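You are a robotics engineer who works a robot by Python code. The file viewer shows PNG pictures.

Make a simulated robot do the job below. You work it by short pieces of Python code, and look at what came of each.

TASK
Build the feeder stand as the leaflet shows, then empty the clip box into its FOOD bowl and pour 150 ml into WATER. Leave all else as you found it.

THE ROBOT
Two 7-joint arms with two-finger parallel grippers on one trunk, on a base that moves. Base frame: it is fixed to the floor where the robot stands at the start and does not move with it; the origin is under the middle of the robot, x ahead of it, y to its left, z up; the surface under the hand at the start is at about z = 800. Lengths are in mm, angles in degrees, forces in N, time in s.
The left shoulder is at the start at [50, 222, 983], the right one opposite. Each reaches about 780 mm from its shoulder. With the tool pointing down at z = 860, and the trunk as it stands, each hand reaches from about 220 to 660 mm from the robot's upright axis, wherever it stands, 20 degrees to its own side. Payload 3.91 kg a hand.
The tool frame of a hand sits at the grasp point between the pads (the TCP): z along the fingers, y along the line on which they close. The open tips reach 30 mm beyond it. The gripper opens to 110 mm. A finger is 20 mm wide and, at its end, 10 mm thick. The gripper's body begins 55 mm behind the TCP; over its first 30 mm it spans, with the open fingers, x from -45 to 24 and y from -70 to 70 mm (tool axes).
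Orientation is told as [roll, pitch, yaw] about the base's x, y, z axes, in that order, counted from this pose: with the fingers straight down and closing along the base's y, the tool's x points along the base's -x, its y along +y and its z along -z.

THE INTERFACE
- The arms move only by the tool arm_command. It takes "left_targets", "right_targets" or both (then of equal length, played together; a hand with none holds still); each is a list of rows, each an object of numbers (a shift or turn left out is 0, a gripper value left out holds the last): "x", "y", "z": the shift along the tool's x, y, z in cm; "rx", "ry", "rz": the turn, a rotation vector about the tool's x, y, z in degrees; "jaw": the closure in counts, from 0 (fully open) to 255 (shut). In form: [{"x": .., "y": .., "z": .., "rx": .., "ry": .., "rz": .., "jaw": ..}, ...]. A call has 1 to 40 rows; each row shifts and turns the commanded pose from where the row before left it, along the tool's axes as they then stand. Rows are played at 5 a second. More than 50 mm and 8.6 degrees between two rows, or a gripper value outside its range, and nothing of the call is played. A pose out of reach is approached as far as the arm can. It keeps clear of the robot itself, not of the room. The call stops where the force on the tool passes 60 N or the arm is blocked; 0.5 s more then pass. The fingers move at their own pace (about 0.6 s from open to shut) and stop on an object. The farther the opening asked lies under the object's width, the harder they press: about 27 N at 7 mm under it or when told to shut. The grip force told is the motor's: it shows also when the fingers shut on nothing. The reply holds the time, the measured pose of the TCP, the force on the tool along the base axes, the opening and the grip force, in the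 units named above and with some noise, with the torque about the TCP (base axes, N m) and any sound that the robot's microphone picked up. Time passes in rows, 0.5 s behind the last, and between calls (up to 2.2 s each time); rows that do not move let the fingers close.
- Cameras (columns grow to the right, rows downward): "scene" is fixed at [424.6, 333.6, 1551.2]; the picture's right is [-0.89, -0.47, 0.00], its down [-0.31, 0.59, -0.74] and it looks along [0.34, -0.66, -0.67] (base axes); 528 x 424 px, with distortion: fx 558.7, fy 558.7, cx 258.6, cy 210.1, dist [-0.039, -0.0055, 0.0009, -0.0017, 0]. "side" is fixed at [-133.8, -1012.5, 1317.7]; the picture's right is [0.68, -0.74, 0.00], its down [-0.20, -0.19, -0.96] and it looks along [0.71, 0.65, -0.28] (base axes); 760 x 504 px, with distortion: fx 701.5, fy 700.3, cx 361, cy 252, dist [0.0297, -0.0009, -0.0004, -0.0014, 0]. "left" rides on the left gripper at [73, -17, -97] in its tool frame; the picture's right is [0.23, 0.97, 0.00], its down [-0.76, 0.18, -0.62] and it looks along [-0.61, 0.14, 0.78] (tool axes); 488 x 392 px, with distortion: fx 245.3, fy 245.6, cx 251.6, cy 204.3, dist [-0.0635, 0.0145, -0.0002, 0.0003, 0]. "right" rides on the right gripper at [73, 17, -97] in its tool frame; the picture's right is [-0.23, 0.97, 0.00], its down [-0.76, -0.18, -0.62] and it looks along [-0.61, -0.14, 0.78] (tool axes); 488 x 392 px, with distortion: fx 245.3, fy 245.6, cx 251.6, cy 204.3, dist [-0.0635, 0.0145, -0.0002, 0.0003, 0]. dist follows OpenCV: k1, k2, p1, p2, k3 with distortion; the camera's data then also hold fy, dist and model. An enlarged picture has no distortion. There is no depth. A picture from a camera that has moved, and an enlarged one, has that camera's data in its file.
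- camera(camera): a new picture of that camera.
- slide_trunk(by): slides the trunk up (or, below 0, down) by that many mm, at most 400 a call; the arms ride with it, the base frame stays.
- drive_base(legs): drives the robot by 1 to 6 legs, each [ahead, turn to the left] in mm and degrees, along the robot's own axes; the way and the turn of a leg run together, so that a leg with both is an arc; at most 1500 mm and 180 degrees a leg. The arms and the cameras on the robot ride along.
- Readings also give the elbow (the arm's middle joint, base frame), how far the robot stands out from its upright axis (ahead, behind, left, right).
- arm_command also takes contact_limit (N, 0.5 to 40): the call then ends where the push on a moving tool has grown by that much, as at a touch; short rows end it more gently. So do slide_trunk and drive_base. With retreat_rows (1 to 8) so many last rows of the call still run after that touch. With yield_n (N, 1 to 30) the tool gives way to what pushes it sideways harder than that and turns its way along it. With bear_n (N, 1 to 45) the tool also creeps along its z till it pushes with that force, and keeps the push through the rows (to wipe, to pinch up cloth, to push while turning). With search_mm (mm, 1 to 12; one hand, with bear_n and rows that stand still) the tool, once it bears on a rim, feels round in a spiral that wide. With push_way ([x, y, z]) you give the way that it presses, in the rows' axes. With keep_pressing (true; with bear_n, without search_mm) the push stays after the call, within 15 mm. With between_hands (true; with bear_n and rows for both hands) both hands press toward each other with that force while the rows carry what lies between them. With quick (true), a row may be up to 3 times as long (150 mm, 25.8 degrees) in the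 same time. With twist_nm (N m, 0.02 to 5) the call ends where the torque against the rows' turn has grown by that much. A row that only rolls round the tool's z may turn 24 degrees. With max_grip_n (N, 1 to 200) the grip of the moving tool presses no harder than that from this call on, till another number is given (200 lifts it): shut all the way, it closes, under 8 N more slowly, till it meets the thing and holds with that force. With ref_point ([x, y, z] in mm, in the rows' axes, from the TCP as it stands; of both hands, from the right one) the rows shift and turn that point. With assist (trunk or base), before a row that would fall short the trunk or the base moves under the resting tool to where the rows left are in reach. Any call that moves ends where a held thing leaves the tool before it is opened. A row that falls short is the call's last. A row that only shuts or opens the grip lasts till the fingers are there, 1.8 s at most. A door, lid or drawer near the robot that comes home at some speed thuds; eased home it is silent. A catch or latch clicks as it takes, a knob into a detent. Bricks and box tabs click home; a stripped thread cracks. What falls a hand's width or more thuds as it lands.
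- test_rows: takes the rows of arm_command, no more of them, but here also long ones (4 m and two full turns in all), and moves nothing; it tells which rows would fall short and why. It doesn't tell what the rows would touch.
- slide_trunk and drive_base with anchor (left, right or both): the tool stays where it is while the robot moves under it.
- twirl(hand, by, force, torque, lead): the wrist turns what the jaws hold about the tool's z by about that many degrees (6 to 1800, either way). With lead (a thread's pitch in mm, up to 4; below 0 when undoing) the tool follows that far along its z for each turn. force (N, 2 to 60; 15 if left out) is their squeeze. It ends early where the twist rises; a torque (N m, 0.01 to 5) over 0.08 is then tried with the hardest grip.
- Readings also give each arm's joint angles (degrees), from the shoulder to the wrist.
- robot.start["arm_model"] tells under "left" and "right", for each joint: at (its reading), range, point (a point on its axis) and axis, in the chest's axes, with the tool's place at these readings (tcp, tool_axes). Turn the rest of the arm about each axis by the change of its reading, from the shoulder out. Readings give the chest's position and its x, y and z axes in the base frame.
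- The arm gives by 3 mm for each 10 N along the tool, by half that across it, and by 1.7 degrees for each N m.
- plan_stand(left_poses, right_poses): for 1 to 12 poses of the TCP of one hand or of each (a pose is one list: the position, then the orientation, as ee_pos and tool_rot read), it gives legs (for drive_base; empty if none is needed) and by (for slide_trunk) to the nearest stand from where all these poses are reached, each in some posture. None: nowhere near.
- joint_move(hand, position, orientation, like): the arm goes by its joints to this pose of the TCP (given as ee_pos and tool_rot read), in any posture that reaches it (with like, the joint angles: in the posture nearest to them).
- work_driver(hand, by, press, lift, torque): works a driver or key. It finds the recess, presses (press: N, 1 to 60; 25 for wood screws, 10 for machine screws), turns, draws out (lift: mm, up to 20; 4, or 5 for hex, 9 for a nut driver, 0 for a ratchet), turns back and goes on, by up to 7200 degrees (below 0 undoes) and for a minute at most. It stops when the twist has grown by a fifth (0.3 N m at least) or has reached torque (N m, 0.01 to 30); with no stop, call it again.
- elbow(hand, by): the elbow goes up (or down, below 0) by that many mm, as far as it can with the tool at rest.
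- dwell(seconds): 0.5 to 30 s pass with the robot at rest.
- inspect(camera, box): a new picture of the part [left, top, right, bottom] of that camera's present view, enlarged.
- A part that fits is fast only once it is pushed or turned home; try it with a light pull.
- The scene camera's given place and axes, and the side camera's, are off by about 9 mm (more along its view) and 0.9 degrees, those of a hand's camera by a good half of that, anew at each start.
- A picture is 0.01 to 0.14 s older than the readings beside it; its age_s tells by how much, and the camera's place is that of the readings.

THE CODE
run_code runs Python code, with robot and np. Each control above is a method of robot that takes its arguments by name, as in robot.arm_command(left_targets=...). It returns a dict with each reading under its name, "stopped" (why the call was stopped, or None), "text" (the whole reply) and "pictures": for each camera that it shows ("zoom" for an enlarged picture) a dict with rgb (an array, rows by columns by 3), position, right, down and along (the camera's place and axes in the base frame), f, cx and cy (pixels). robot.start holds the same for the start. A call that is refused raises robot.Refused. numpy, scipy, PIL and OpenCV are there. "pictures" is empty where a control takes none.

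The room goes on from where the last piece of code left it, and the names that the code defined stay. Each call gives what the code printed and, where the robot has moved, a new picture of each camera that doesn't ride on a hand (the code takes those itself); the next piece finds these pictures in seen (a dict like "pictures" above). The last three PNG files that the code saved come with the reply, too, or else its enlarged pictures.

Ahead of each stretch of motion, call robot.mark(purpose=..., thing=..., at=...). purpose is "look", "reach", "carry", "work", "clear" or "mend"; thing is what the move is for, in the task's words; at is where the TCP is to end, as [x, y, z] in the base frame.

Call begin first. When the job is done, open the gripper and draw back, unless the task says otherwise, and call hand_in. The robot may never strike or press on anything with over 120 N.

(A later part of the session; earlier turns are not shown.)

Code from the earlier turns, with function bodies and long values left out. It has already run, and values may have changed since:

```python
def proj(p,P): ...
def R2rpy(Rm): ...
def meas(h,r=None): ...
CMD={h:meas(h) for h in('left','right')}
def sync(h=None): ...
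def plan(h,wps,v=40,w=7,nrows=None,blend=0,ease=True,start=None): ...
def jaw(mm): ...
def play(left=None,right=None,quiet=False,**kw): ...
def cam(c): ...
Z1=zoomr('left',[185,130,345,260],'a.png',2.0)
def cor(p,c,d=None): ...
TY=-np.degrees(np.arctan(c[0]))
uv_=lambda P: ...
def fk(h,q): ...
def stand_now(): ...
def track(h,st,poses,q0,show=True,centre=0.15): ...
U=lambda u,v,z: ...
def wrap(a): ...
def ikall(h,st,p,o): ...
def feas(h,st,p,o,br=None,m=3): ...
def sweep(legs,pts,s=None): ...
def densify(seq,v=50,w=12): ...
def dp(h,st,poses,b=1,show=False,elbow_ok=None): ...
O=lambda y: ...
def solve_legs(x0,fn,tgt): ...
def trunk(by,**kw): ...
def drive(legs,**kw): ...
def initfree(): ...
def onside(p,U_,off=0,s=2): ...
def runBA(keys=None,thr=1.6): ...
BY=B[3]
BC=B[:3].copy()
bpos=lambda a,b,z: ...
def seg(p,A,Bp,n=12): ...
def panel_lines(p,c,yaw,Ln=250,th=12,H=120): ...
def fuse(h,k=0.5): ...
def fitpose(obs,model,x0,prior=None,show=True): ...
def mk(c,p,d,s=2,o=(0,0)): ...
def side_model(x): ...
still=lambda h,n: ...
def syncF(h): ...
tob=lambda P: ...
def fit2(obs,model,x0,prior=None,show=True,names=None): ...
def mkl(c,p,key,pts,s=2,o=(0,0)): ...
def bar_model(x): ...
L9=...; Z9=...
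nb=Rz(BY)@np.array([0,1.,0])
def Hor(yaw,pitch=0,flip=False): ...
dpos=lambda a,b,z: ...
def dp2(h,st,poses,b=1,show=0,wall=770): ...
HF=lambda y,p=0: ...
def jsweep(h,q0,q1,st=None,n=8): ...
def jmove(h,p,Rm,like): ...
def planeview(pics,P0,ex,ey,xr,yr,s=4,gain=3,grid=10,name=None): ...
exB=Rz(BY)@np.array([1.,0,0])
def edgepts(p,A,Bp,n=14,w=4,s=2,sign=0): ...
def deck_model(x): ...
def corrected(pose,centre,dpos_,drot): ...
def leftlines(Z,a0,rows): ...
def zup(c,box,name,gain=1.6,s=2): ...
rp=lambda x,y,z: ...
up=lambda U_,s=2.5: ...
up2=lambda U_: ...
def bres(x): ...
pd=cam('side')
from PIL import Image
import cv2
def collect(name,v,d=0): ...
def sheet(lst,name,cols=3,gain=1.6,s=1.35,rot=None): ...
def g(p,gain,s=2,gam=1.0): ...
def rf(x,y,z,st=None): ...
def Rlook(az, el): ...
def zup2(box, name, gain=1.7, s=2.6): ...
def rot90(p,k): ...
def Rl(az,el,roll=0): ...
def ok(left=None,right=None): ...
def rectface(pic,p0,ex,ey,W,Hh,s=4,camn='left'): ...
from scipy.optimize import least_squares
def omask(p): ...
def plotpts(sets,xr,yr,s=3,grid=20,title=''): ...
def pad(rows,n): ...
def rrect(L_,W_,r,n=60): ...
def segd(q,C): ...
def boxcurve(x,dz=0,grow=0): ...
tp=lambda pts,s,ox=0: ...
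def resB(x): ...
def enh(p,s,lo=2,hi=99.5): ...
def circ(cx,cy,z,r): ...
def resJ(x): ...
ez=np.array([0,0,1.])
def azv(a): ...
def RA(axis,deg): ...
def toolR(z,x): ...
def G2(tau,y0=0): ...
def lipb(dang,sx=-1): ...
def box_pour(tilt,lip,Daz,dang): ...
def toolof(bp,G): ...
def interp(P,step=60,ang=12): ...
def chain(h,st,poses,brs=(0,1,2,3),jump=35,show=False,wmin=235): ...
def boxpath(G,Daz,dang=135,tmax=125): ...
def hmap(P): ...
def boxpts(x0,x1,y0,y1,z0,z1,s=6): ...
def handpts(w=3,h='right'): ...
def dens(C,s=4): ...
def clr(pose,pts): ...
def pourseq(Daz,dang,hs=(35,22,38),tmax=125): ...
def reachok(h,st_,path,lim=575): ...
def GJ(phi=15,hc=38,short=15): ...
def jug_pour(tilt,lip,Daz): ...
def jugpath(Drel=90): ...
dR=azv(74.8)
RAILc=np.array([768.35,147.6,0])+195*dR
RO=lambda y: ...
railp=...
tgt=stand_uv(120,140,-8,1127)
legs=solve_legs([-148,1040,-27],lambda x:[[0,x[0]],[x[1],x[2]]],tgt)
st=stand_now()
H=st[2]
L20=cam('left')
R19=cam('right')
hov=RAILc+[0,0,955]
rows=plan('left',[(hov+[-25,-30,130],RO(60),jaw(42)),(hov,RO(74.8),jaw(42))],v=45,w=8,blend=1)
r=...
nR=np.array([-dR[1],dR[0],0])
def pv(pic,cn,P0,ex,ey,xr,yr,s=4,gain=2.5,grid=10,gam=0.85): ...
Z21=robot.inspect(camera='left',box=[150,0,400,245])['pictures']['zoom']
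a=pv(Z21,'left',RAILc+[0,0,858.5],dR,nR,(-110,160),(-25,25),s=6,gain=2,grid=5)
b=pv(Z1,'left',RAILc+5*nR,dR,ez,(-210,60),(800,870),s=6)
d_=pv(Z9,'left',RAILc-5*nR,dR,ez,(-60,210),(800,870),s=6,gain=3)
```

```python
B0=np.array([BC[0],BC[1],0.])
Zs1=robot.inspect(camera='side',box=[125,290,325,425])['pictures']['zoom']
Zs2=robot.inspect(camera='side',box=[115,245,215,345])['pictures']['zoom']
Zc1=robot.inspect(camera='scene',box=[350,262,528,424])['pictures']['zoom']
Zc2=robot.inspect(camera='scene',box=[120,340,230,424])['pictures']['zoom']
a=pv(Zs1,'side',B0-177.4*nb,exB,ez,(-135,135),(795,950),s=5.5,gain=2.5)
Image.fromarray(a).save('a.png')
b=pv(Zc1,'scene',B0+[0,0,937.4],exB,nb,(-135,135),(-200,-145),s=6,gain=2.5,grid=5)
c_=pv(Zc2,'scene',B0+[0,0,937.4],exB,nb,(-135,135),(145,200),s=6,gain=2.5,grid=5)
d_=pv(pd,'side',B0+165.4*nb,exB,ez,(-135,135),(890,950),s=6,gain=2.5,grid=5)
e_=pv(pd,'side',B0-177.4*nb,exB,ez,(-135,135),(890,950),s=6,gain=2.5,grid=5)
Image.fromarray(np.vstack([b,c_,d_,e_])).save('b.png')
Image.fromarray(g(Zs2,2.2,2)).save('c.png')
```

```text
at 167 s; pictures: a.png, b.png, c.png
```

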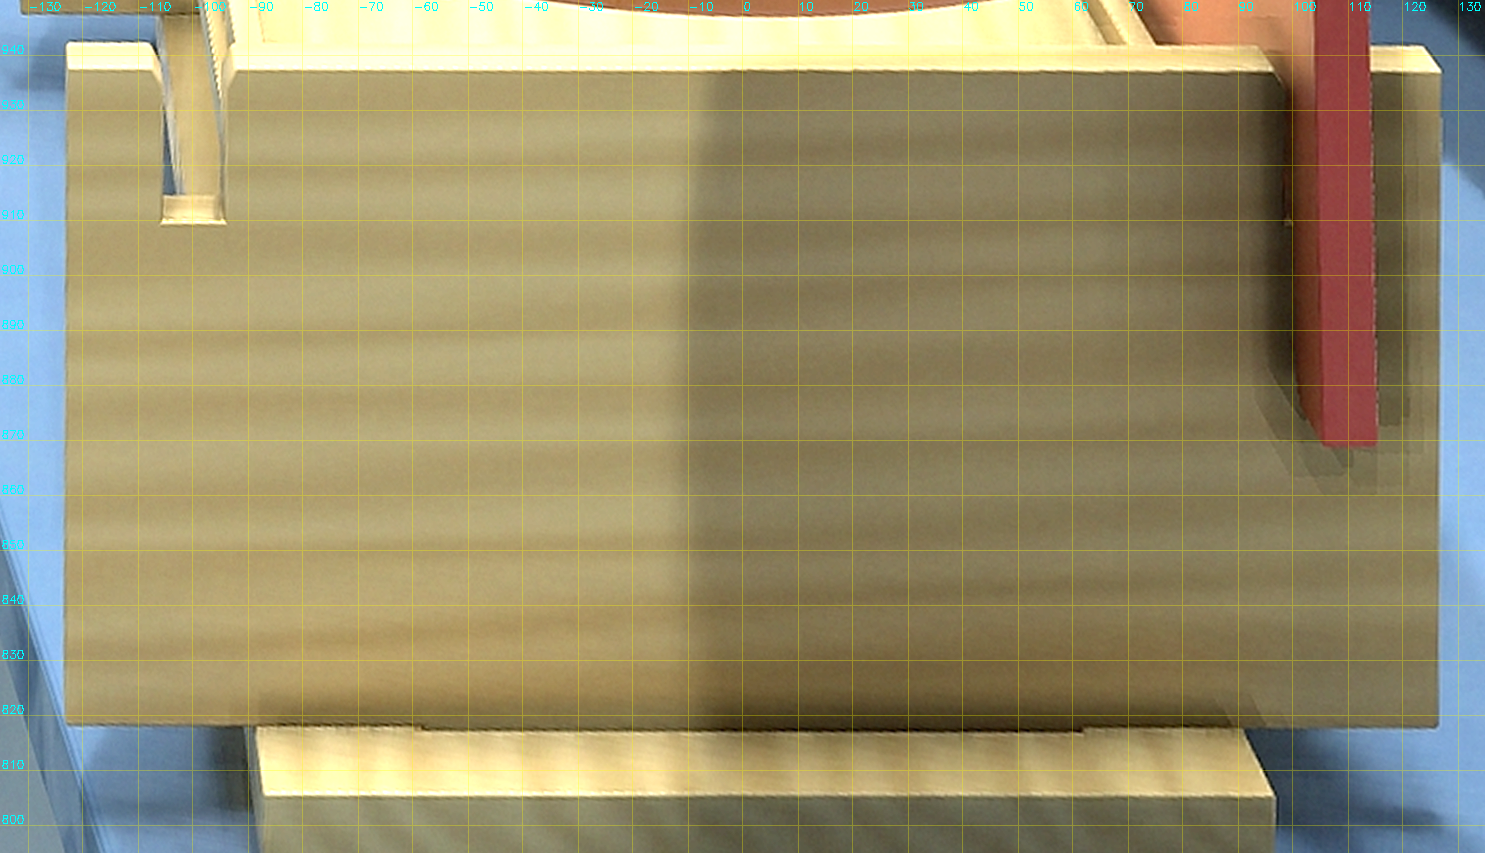

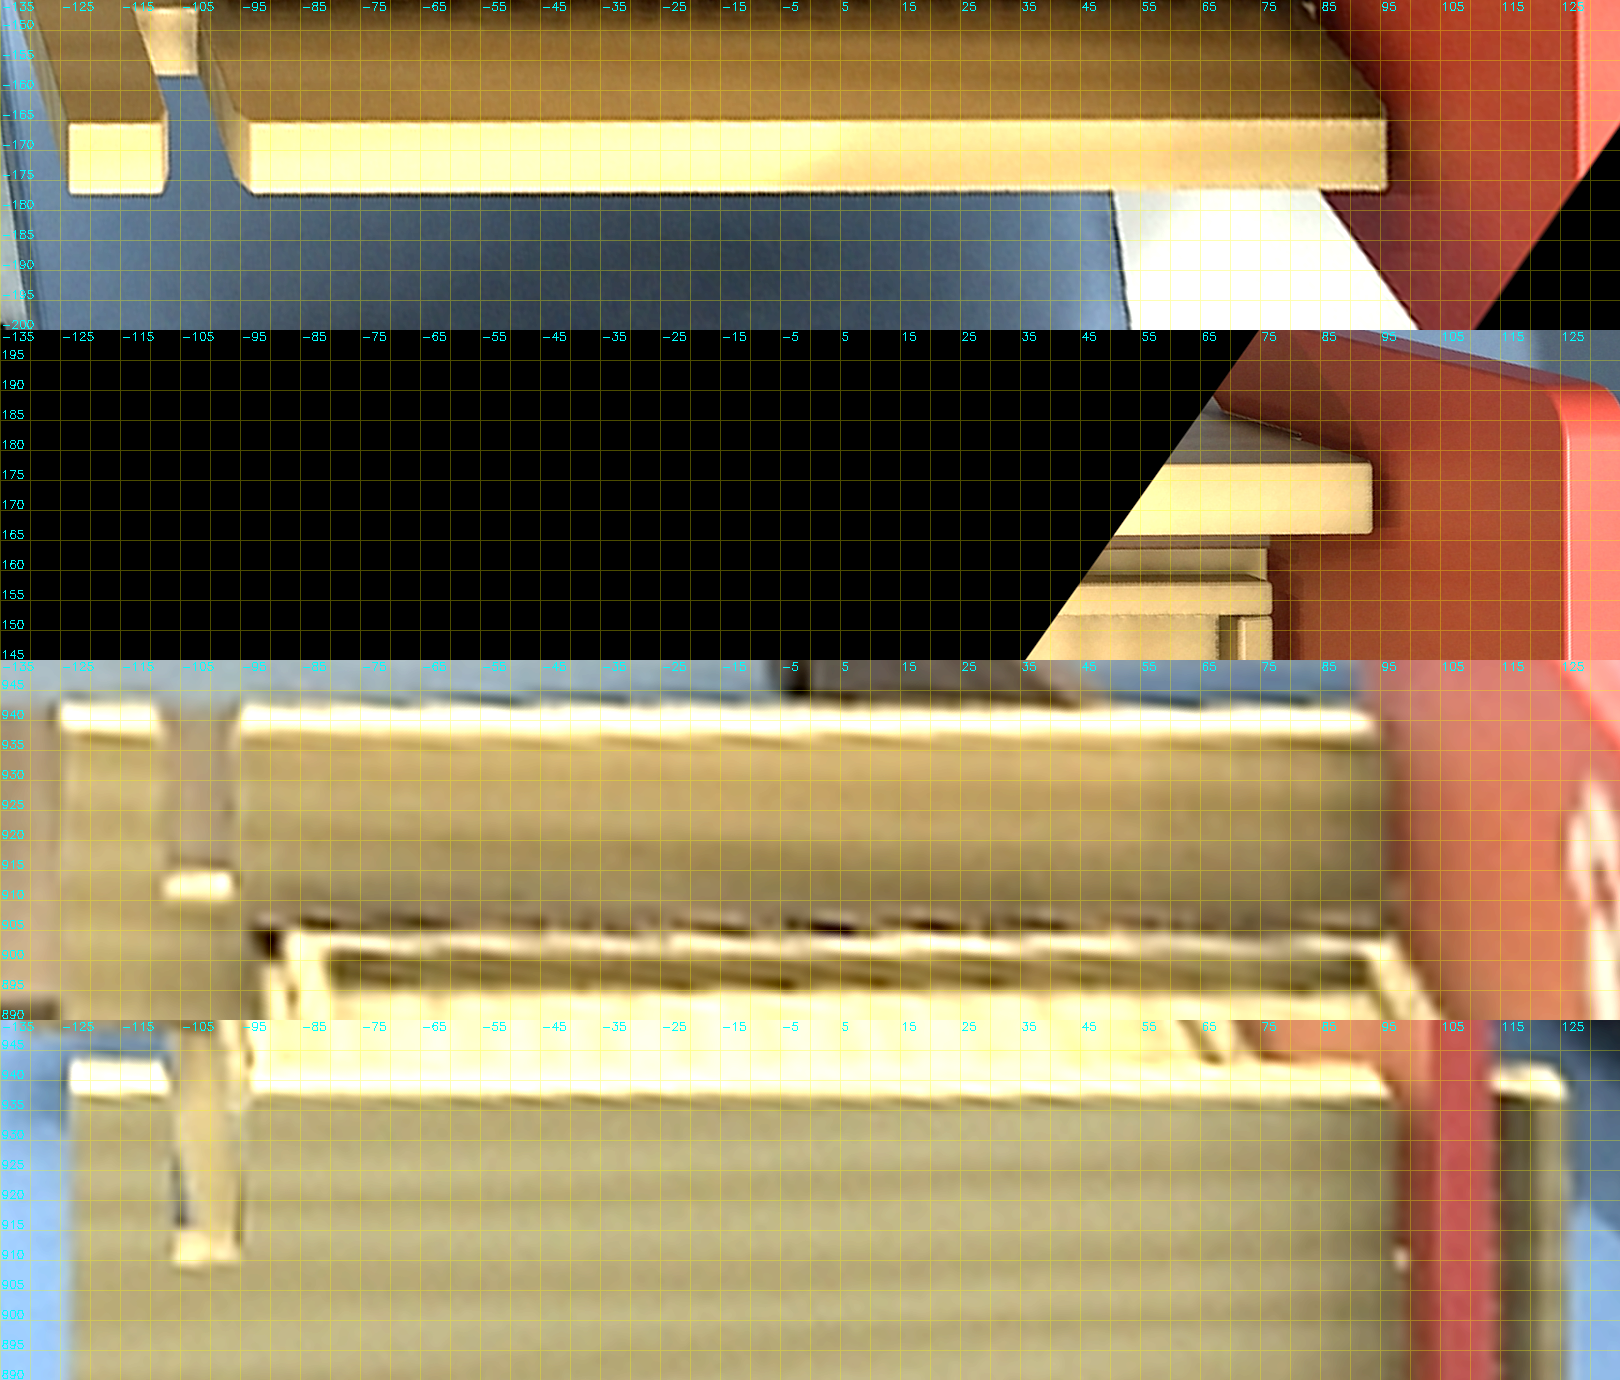

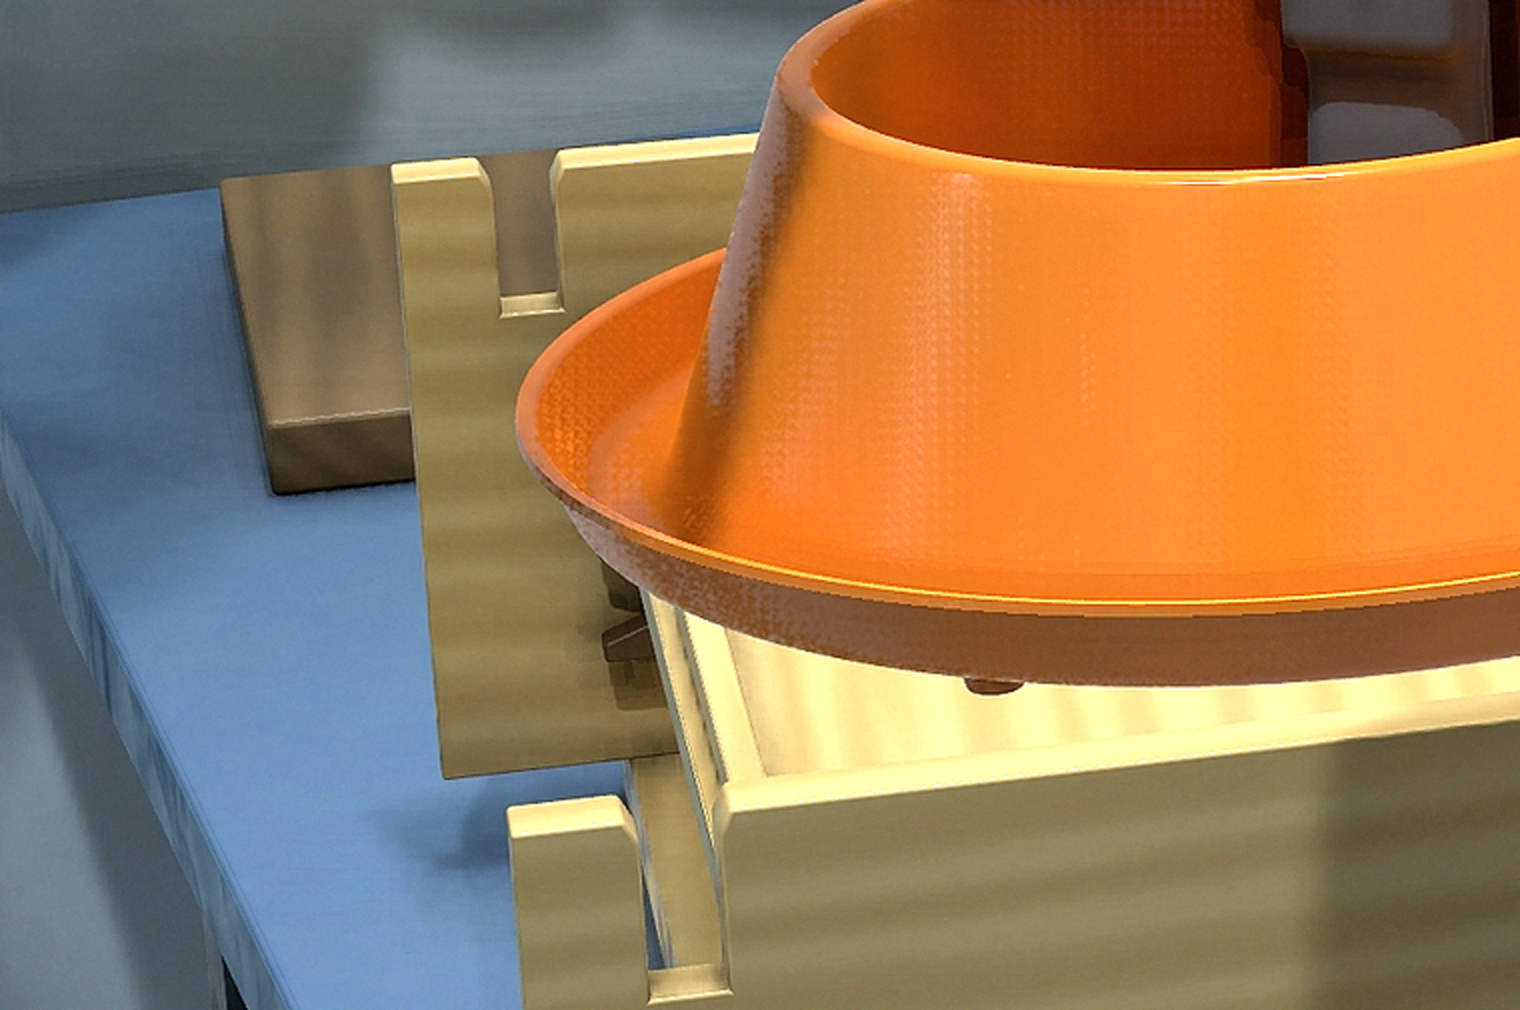

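```python
Image.fromarray(np.hstack([pv(Zs2,'side',B0+166*nb,exB,ez,(-135,-75),(895,950),s=12,gain=2.2,grid=5),pv(Zs2,'side',B0-177.1*nb,exB,ez,(-135,-75),(895,950),s=12,gain=2.2,grid=5)])).save('a.png')
pgR=RAILc+1.5*dR-0.2*nR+[0,0,872.5]
rows=plan('left',[(pgR,O(74.5),jaw(36))],v=18,w=5); p_,R_,j_=rows[-1]
rows=rows+[(p_,R_,jaw(18)),(p_,R_,255),(p_,R_,255),(p_,R_,255)]
robot.mark(purpose='reach',thing='front rail',at=pgR.tolist())
r=play(left=rows)
gR=meas('left'); print(gR[0]-pgR)
L22=cam('left'); Image.fromarray(g(L22,1.8,2.5)).save('b.png')
```

```text
t 169.7 stopped: None base [149.4, 133.4, -24.7] chest z 1128.4
  left [820.9, 336.6, 872.8] [0.1, 0.0, 74.3] F [-0.7, -0.4, 0.4] T [-0.01, 0.04, 0.0] w 9.5 27.4 
     q [95.9, 51.0, -118.9, 52.5, -71.6, 73.4, -83.1] elb [556.3, 425.3, 1140.4]
   left_mean force : [-0.03, -0.3, 0.02]
   right_mean force : [0.05, -0.13, -0.92]
   left joints allow a turn about the tool's z of : [90.0, -260.0]
   stops so far : 1
[ 0.8 -0.6  0.3]
at 170 s; pictures: scene, side, a.png, b.png
```

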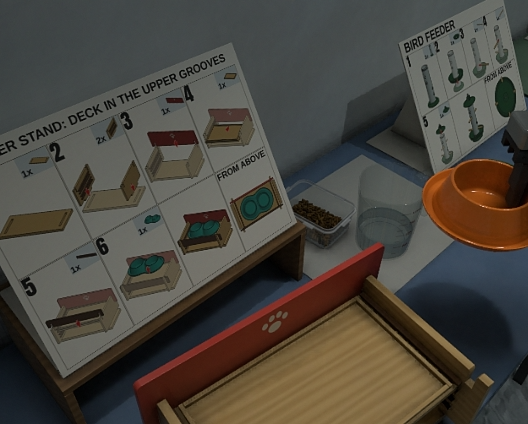

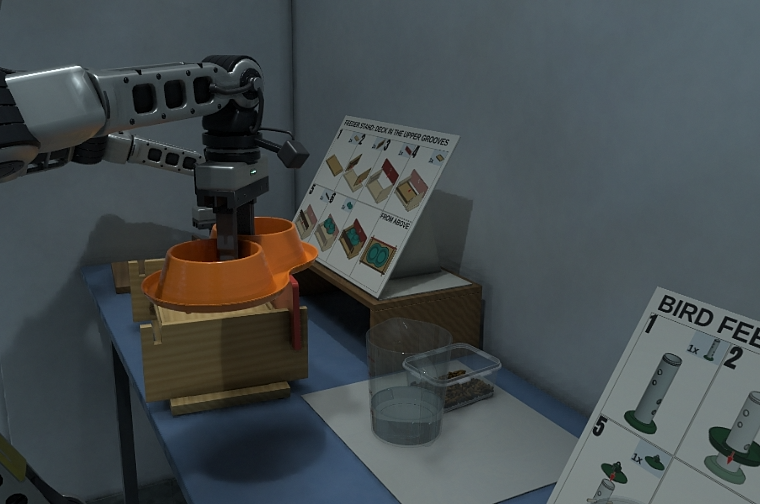

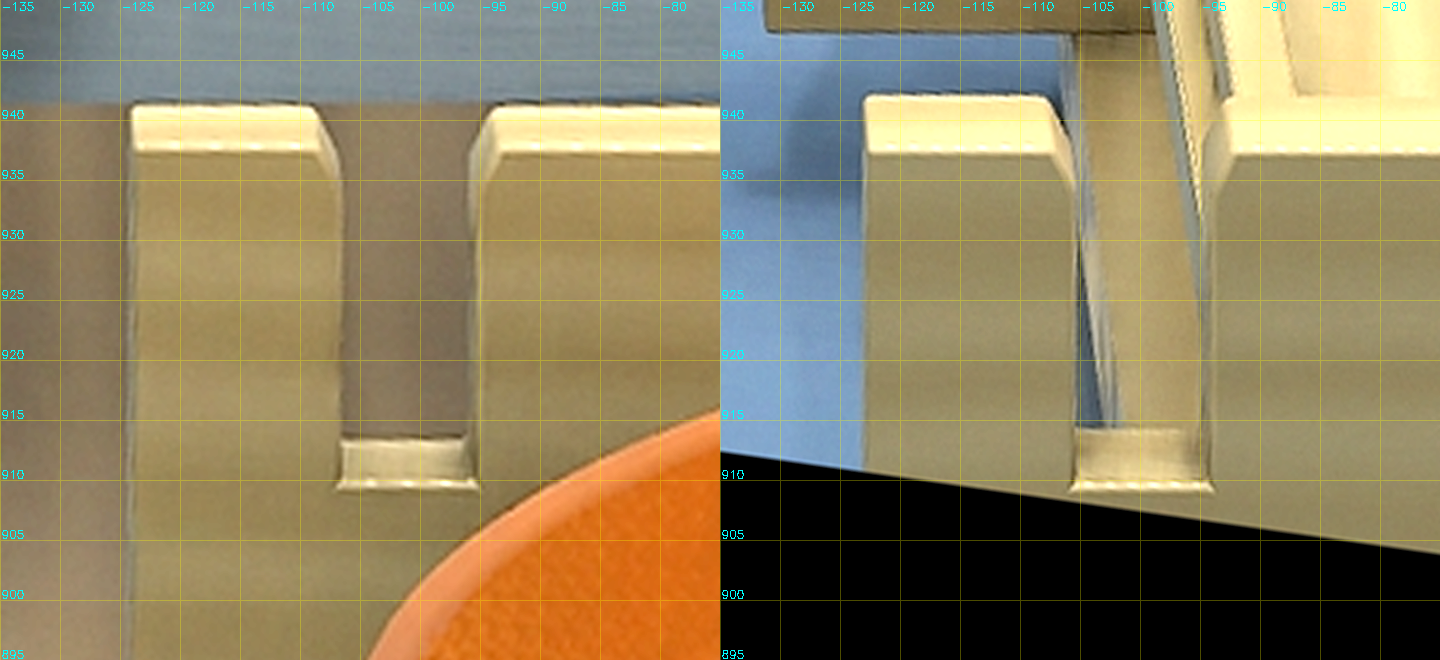

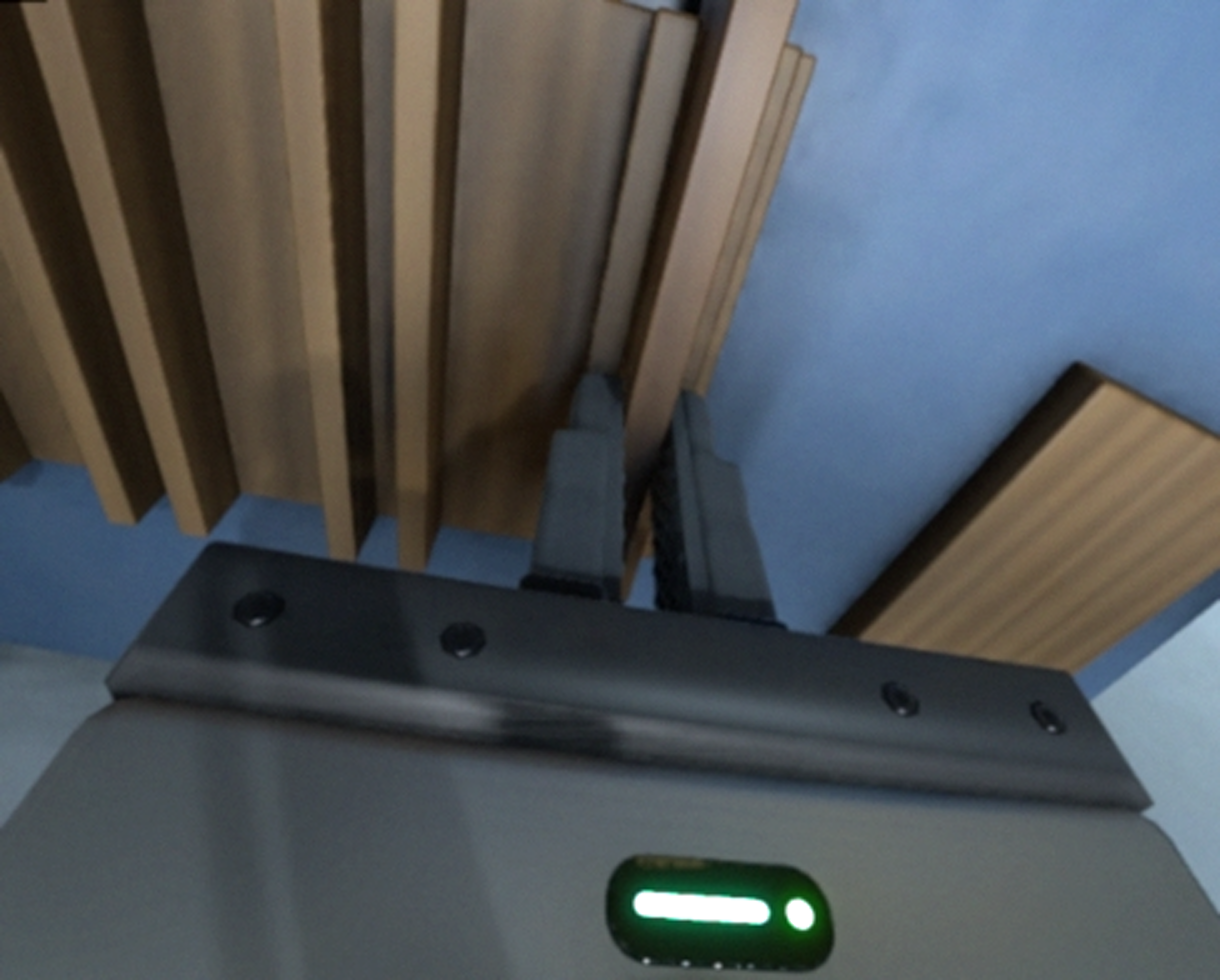

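```python
p0=CMD['left'][0].copy(); yR=BY+90.2
hovR=bpos(-100.6,0.4,1010)
w=[(p0+[0,0,60],O(74.5),255),(U(520,540,1018),O(68),255),(bpos(-102,110,1022),O(yR),255),(hovR,O(yR),255)]
rows=plan('left',w,v=36,w=5,blend=1); print(len(rows))
RP=boxpts(-197,197,-5,5,13,65)
print([int(clr((p,R_),RP)) for p,R_,j in rows], np.round(rows[0][0]-p0),np.round(rows[1][0]-p0),np.round(rows[2][0]-p0))
if ok(left=rows):
    robot.mark(purpose='carry',thing='front rail',at=hovR.tolist())
    r=play(left=rows)
    print(tob(meas('left')[0]))
    Zs1=robot.inspect(camera='side',box=[115,215,215,365])['pictures']['zoom']
    Zc1=robot.inspect(camera='scene',box=[420,320,528,424])['pictures']['zoom']
    Image.fromarray(g(Zs1,2.2,2)).save('a.png'); Image.fromarray(g(Zc1,2.2,2.5)).save('b.png')
```

```text
19
[27, 59, 82, 100, 118, 135, 148, 15, 16, 16, 17, 17, 18, 18, 17, 15, 11, 8, 7] [ 0.  0. 20.] [-7.  0. 52.] [-28.   0.  75.]
every row is in reach
t 173.9 stopped: None base [149.4, 133.4, -24.7] chest z 1128.8
  left [440.4, 14.4, 1010.8] [-0.2, 0.2, 63.2] F [0.4, -0.3, -0.9] T [-0.05, -0.01, 0.01] w 9.5 27.0 
     q [120.7, 18.6, -105.1, 116.6, -65.4, 73.9, -1.4] elb [543.7, 276.7, 1272.6]
   left joints allow a turn about the tool's z of : [180.0, -230.0]
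   stops so far : 1
[[-102.8    0.   193.4]]
at 174 s; pictures: scene, side, a.png, b.png
```

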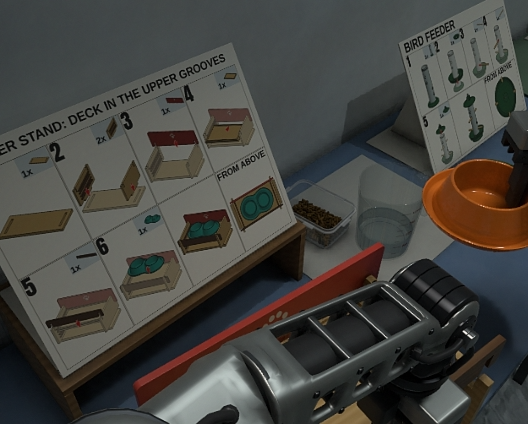

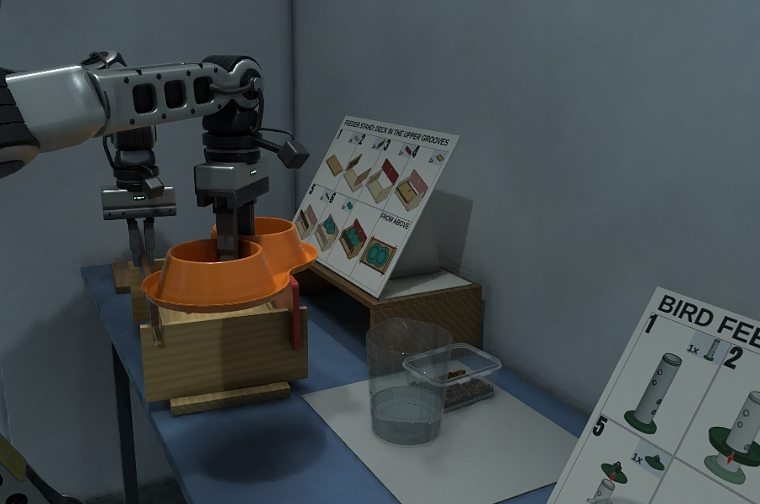

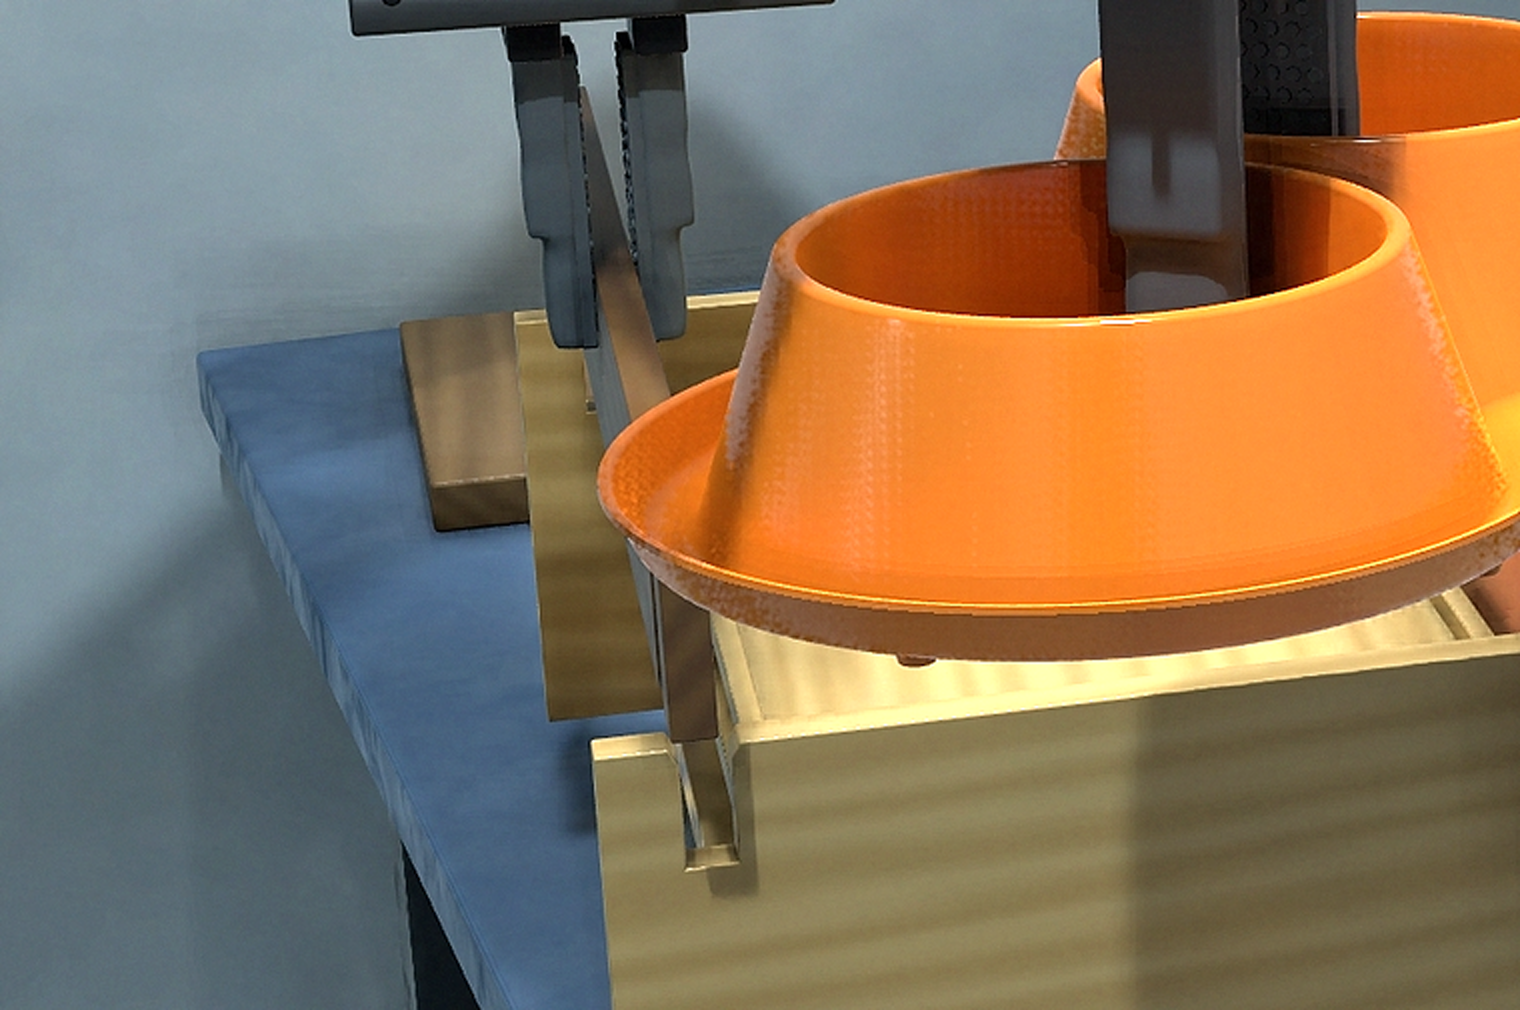

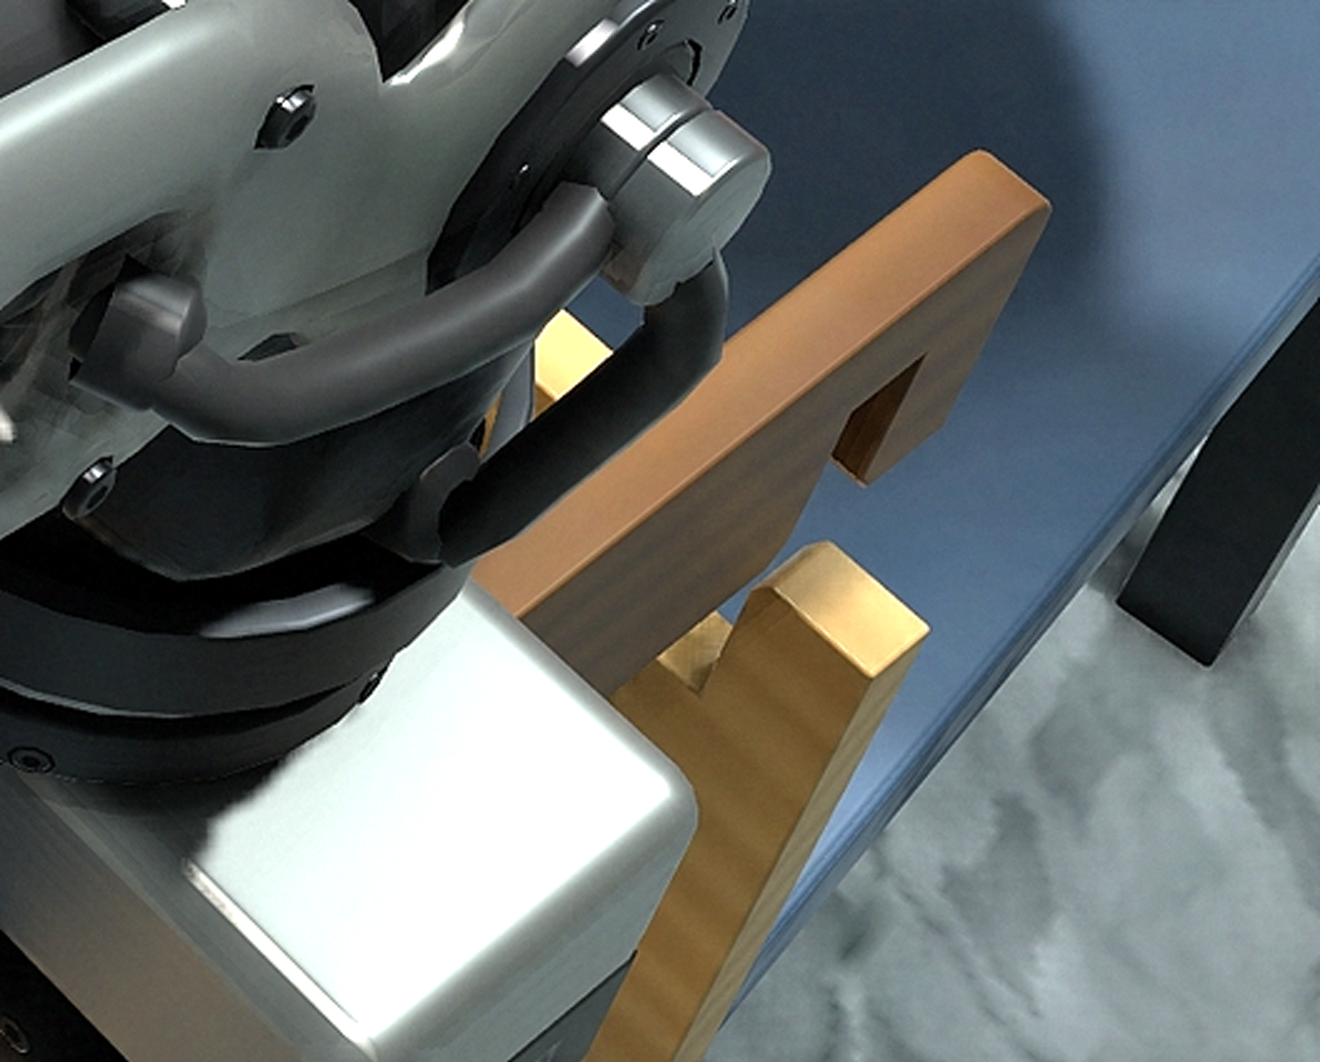

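```python
Sc=cor(Zs1,'side'); Cc=cor(Zc1,'scene')
def railW(x,q):
    R_=np.stack([exB,nb,ez],1)@RA(ez,x[3])@RA([1,0,0],x[4])@RA([0,1,0],x[5]); q=np.atleast_2d(np.array(q,float))
    return bpos(x[0],x[1],x[2])+np.stack([q[:,1],q[:,0],q[:,2]],1)@R_.T
Pt=[(Sc,2,(667,742),(-196.7,-4.9,0)),(Sc,2,(717,739),(-196.7,4.9,0)),(Cc,2.5,(922,355),(-178.5,-4.9,32)),(Cc,2.5,(851,410),(-165,-4.9,32)),(Cc,2.5,(942,428),(-196.7,-4.9,0))]
Ln=[(Sc,2,[(632,420),(606,335)],(-4.9,50.7)),(Sc,2,[(668,395),(621,212),(587,90)],(4.9,50.7)),(Cc,2.5,[(520,617),(1000,240)],(-4.9,50.7)),(Cc,2.5,[(470,572),(940,175)],(4.9,50.7)),(Cc,2.5,[(640,672),(750,585)],(-4.9,0))]
def resR(x):
    o=[]
    for pc,s,q,m in Pt:
        W=railW(x,m); o+=list((proj(pc,W)[0]-tp([q],s)[0])*np.linalg.norm(W[0]-pc['position'])/pc['f'])
    for pc,s,qs,(t,h) in Ln:
        W=railW(x,[(-250,t,h),(250,t,h)]); c2=proj(pc,W)
        o+=[segd(q,c2)*np.linalg.norm(W.mean(0)-pc['position'])/pc['f'] for q in tp(qs,s)]
    return np.r_[o,x[4]*0.5,x[5]*0.5]
sR=least_squares(resR,[-102,0,946,0,0,0]); print(np.round(sR.x,2),np.round(sR.fun,1))
print('ends',np.round(tob(railW(sR.x,[(-171.7,0,0),(171.7,0,0)])),1))
```

```text
[-102.7    0.7  941.9   -0.2   -1.2   -0.2] [-0.2  0.7 -0.7  0.1 -0.2  0.1 -0.4  0.4  0.3 -0.4  1.8  0.   0.8  0.7 -0.1 -0.3 -0.1 -3.3  0.  -0.4 -0.4 -0.6 -0.1]
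ends [[-103.5 -171.   128.3]
 [-102.   172.3  120.9]]
at 174 s; pictures: none, as the robot has not moved
```

```python
Zs3=robot.inspect(camera='side',box=[128,222,178,282])['pictures']['zoom']; S3c=cor(Zs3,'side')
def drawrail(im,pc,x,s,col):
    for t in (-4.9,4.9):
        for h in (0,50.7):
            for sv in np.arange(-192,193,12):
                q=(proj(pc,railW(x,(sv,t,h)))[0]+.5)*s-.5; cv2.circle(im,(int(round(q[0])),int(round(q[1]))),2,col,-1)
im=g(Zs3,2.6,2).copy(); drawrail(im,S3c,[-102.8,0,946.3,0,0,0],2,(0,255,0)); drawrail(im,S3c,sR.x,2,(255,0,0))
Image.fromarray(im[:,300:1200]).save('a.png')
im=g(Zc1,2.2,2.5).copy(); drawrail(im,Cc,[-102.8,0,946.3,0,0,0],2.5,(0,255,0)); drawrail(im,Cc,sR.x,2.5,(255,0,0))
Image.fromarray(im[100:800,400:1150]).save('b.png')
L23=cam('left'); Image.fromarray(np.hstack([g(L22,1.8,2),g(L23,1.8,2)])).save('c.png')
```

```text
at 174 s; pictures: a.png, b.png, c.png
```

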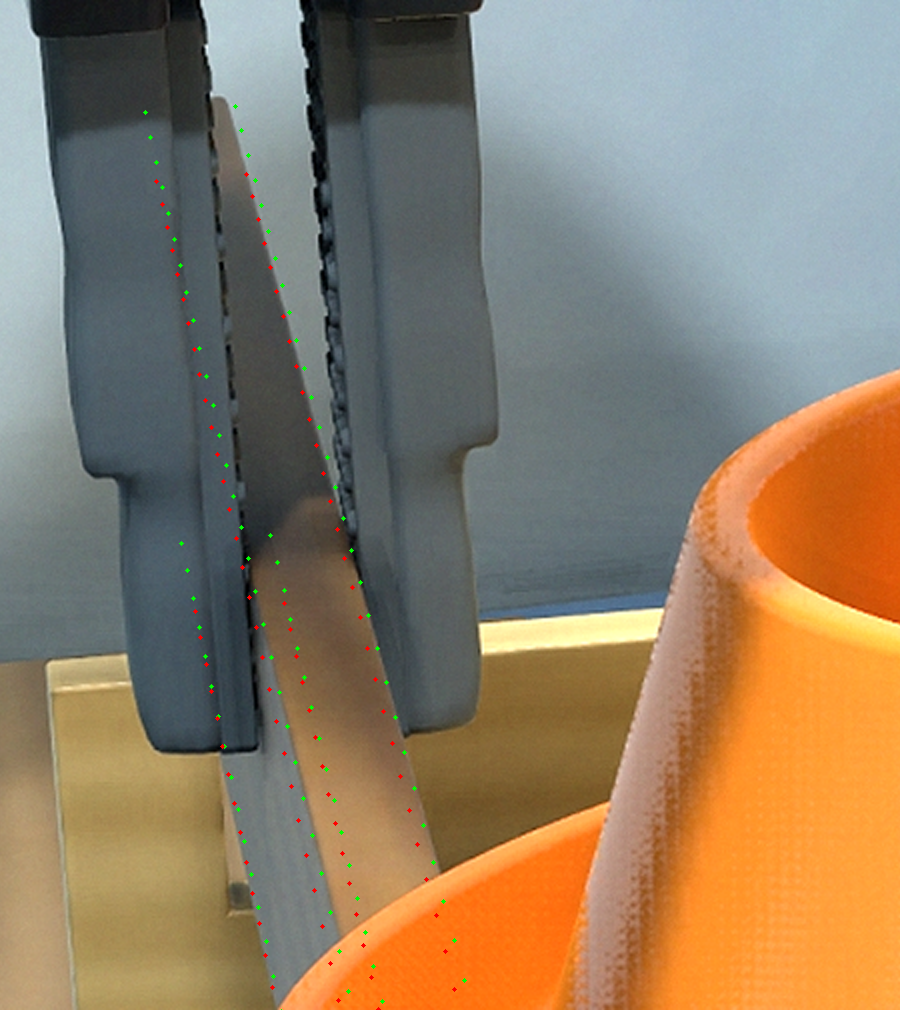

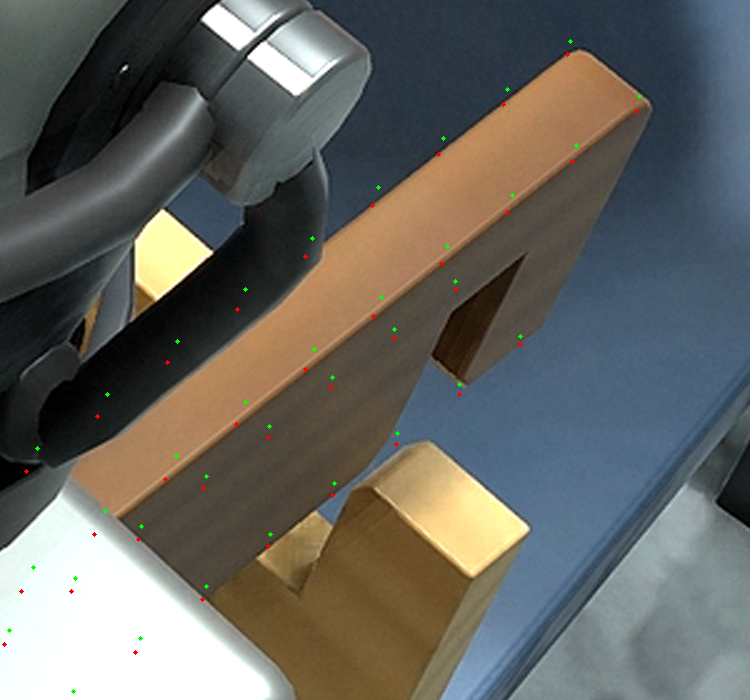

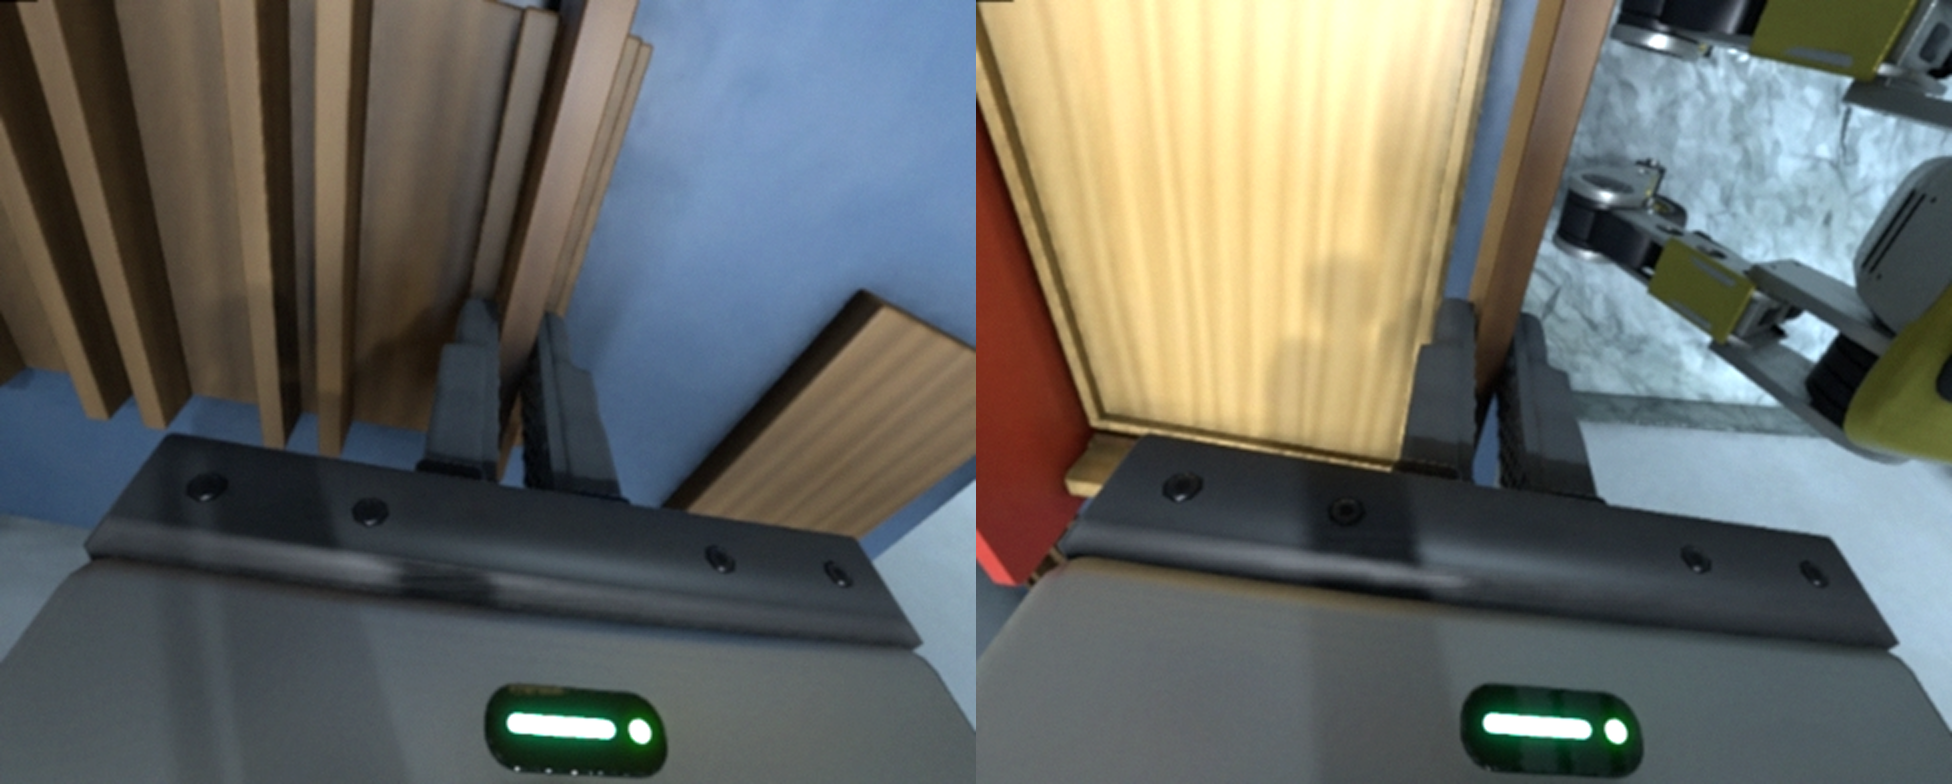

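```python
sync('left'); p0,R0=CMD['left']; m0=meas('left')[0]; print(tob(p0),tob(m0))
p1=p0+2.7*exB
rows=plan('left',[(p1+[0,0,-2],R0,255)],nrows=2,ease=False)+[(np.r_[p1[:2],z],R0,255) for z in np.linspace(p1[2]-6,939.5,14)]
robot.mark(purpose='carry',thing='front rail',at=np.r_[p1[:2],942.2].tolist())
r=play(left=rows,contact_limit=8)
print(tob(meas('left')[0]),meas('left')[0][2])
Zs1=robot.inspect(camera='side',box=[115,245,215,375])['pictures']['zoom']
Zc1=robot.inspect(camera='scene',box=[420,320,528,424])['pictures']['zoom']
Image.fromarray(g(Zs1,2.2,2)).save('a.png'); Image.fromarray(g(Zc1,2.2,2.2)).save('b.png')
```

```text
[[-102.8    0.   193.4]] [[-102.8    0.   193.4]]
  resync left err 3.4 0.4
t 177.9 stopped: stopped in row 16 (left hand): the force on the tool changed by as much as was asked; the commanded pose now lies on the row's line, as far along as the tool got base [149.4, 133.4, -24.7] chest z 1129.6
  left [444.2, 13.2, 942.6] [0.2, 0.1, 63.1] F [-3.3, 2.6, 0.3] T [0.03, 0.02, 0.0] w 9.5 26.8 
     q [114.2, 16.0, -112.4, 117.4, -74.9, 66.5, 1.6] elb [553.7, 256.1, 1241.3]
   left joints allow a turn about the tool's z of : [170.0, -220.0]
   stops so far : 1
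   stopped in row 16 (left hand) : the force on the tool changed by as much as was asked; the commanded pose now lies on the row's line, as far along as the tool got
[[-98.9   0.7 125.2]] 942.6
at 178 s; pictures: scene, side, a.png, b.png
```

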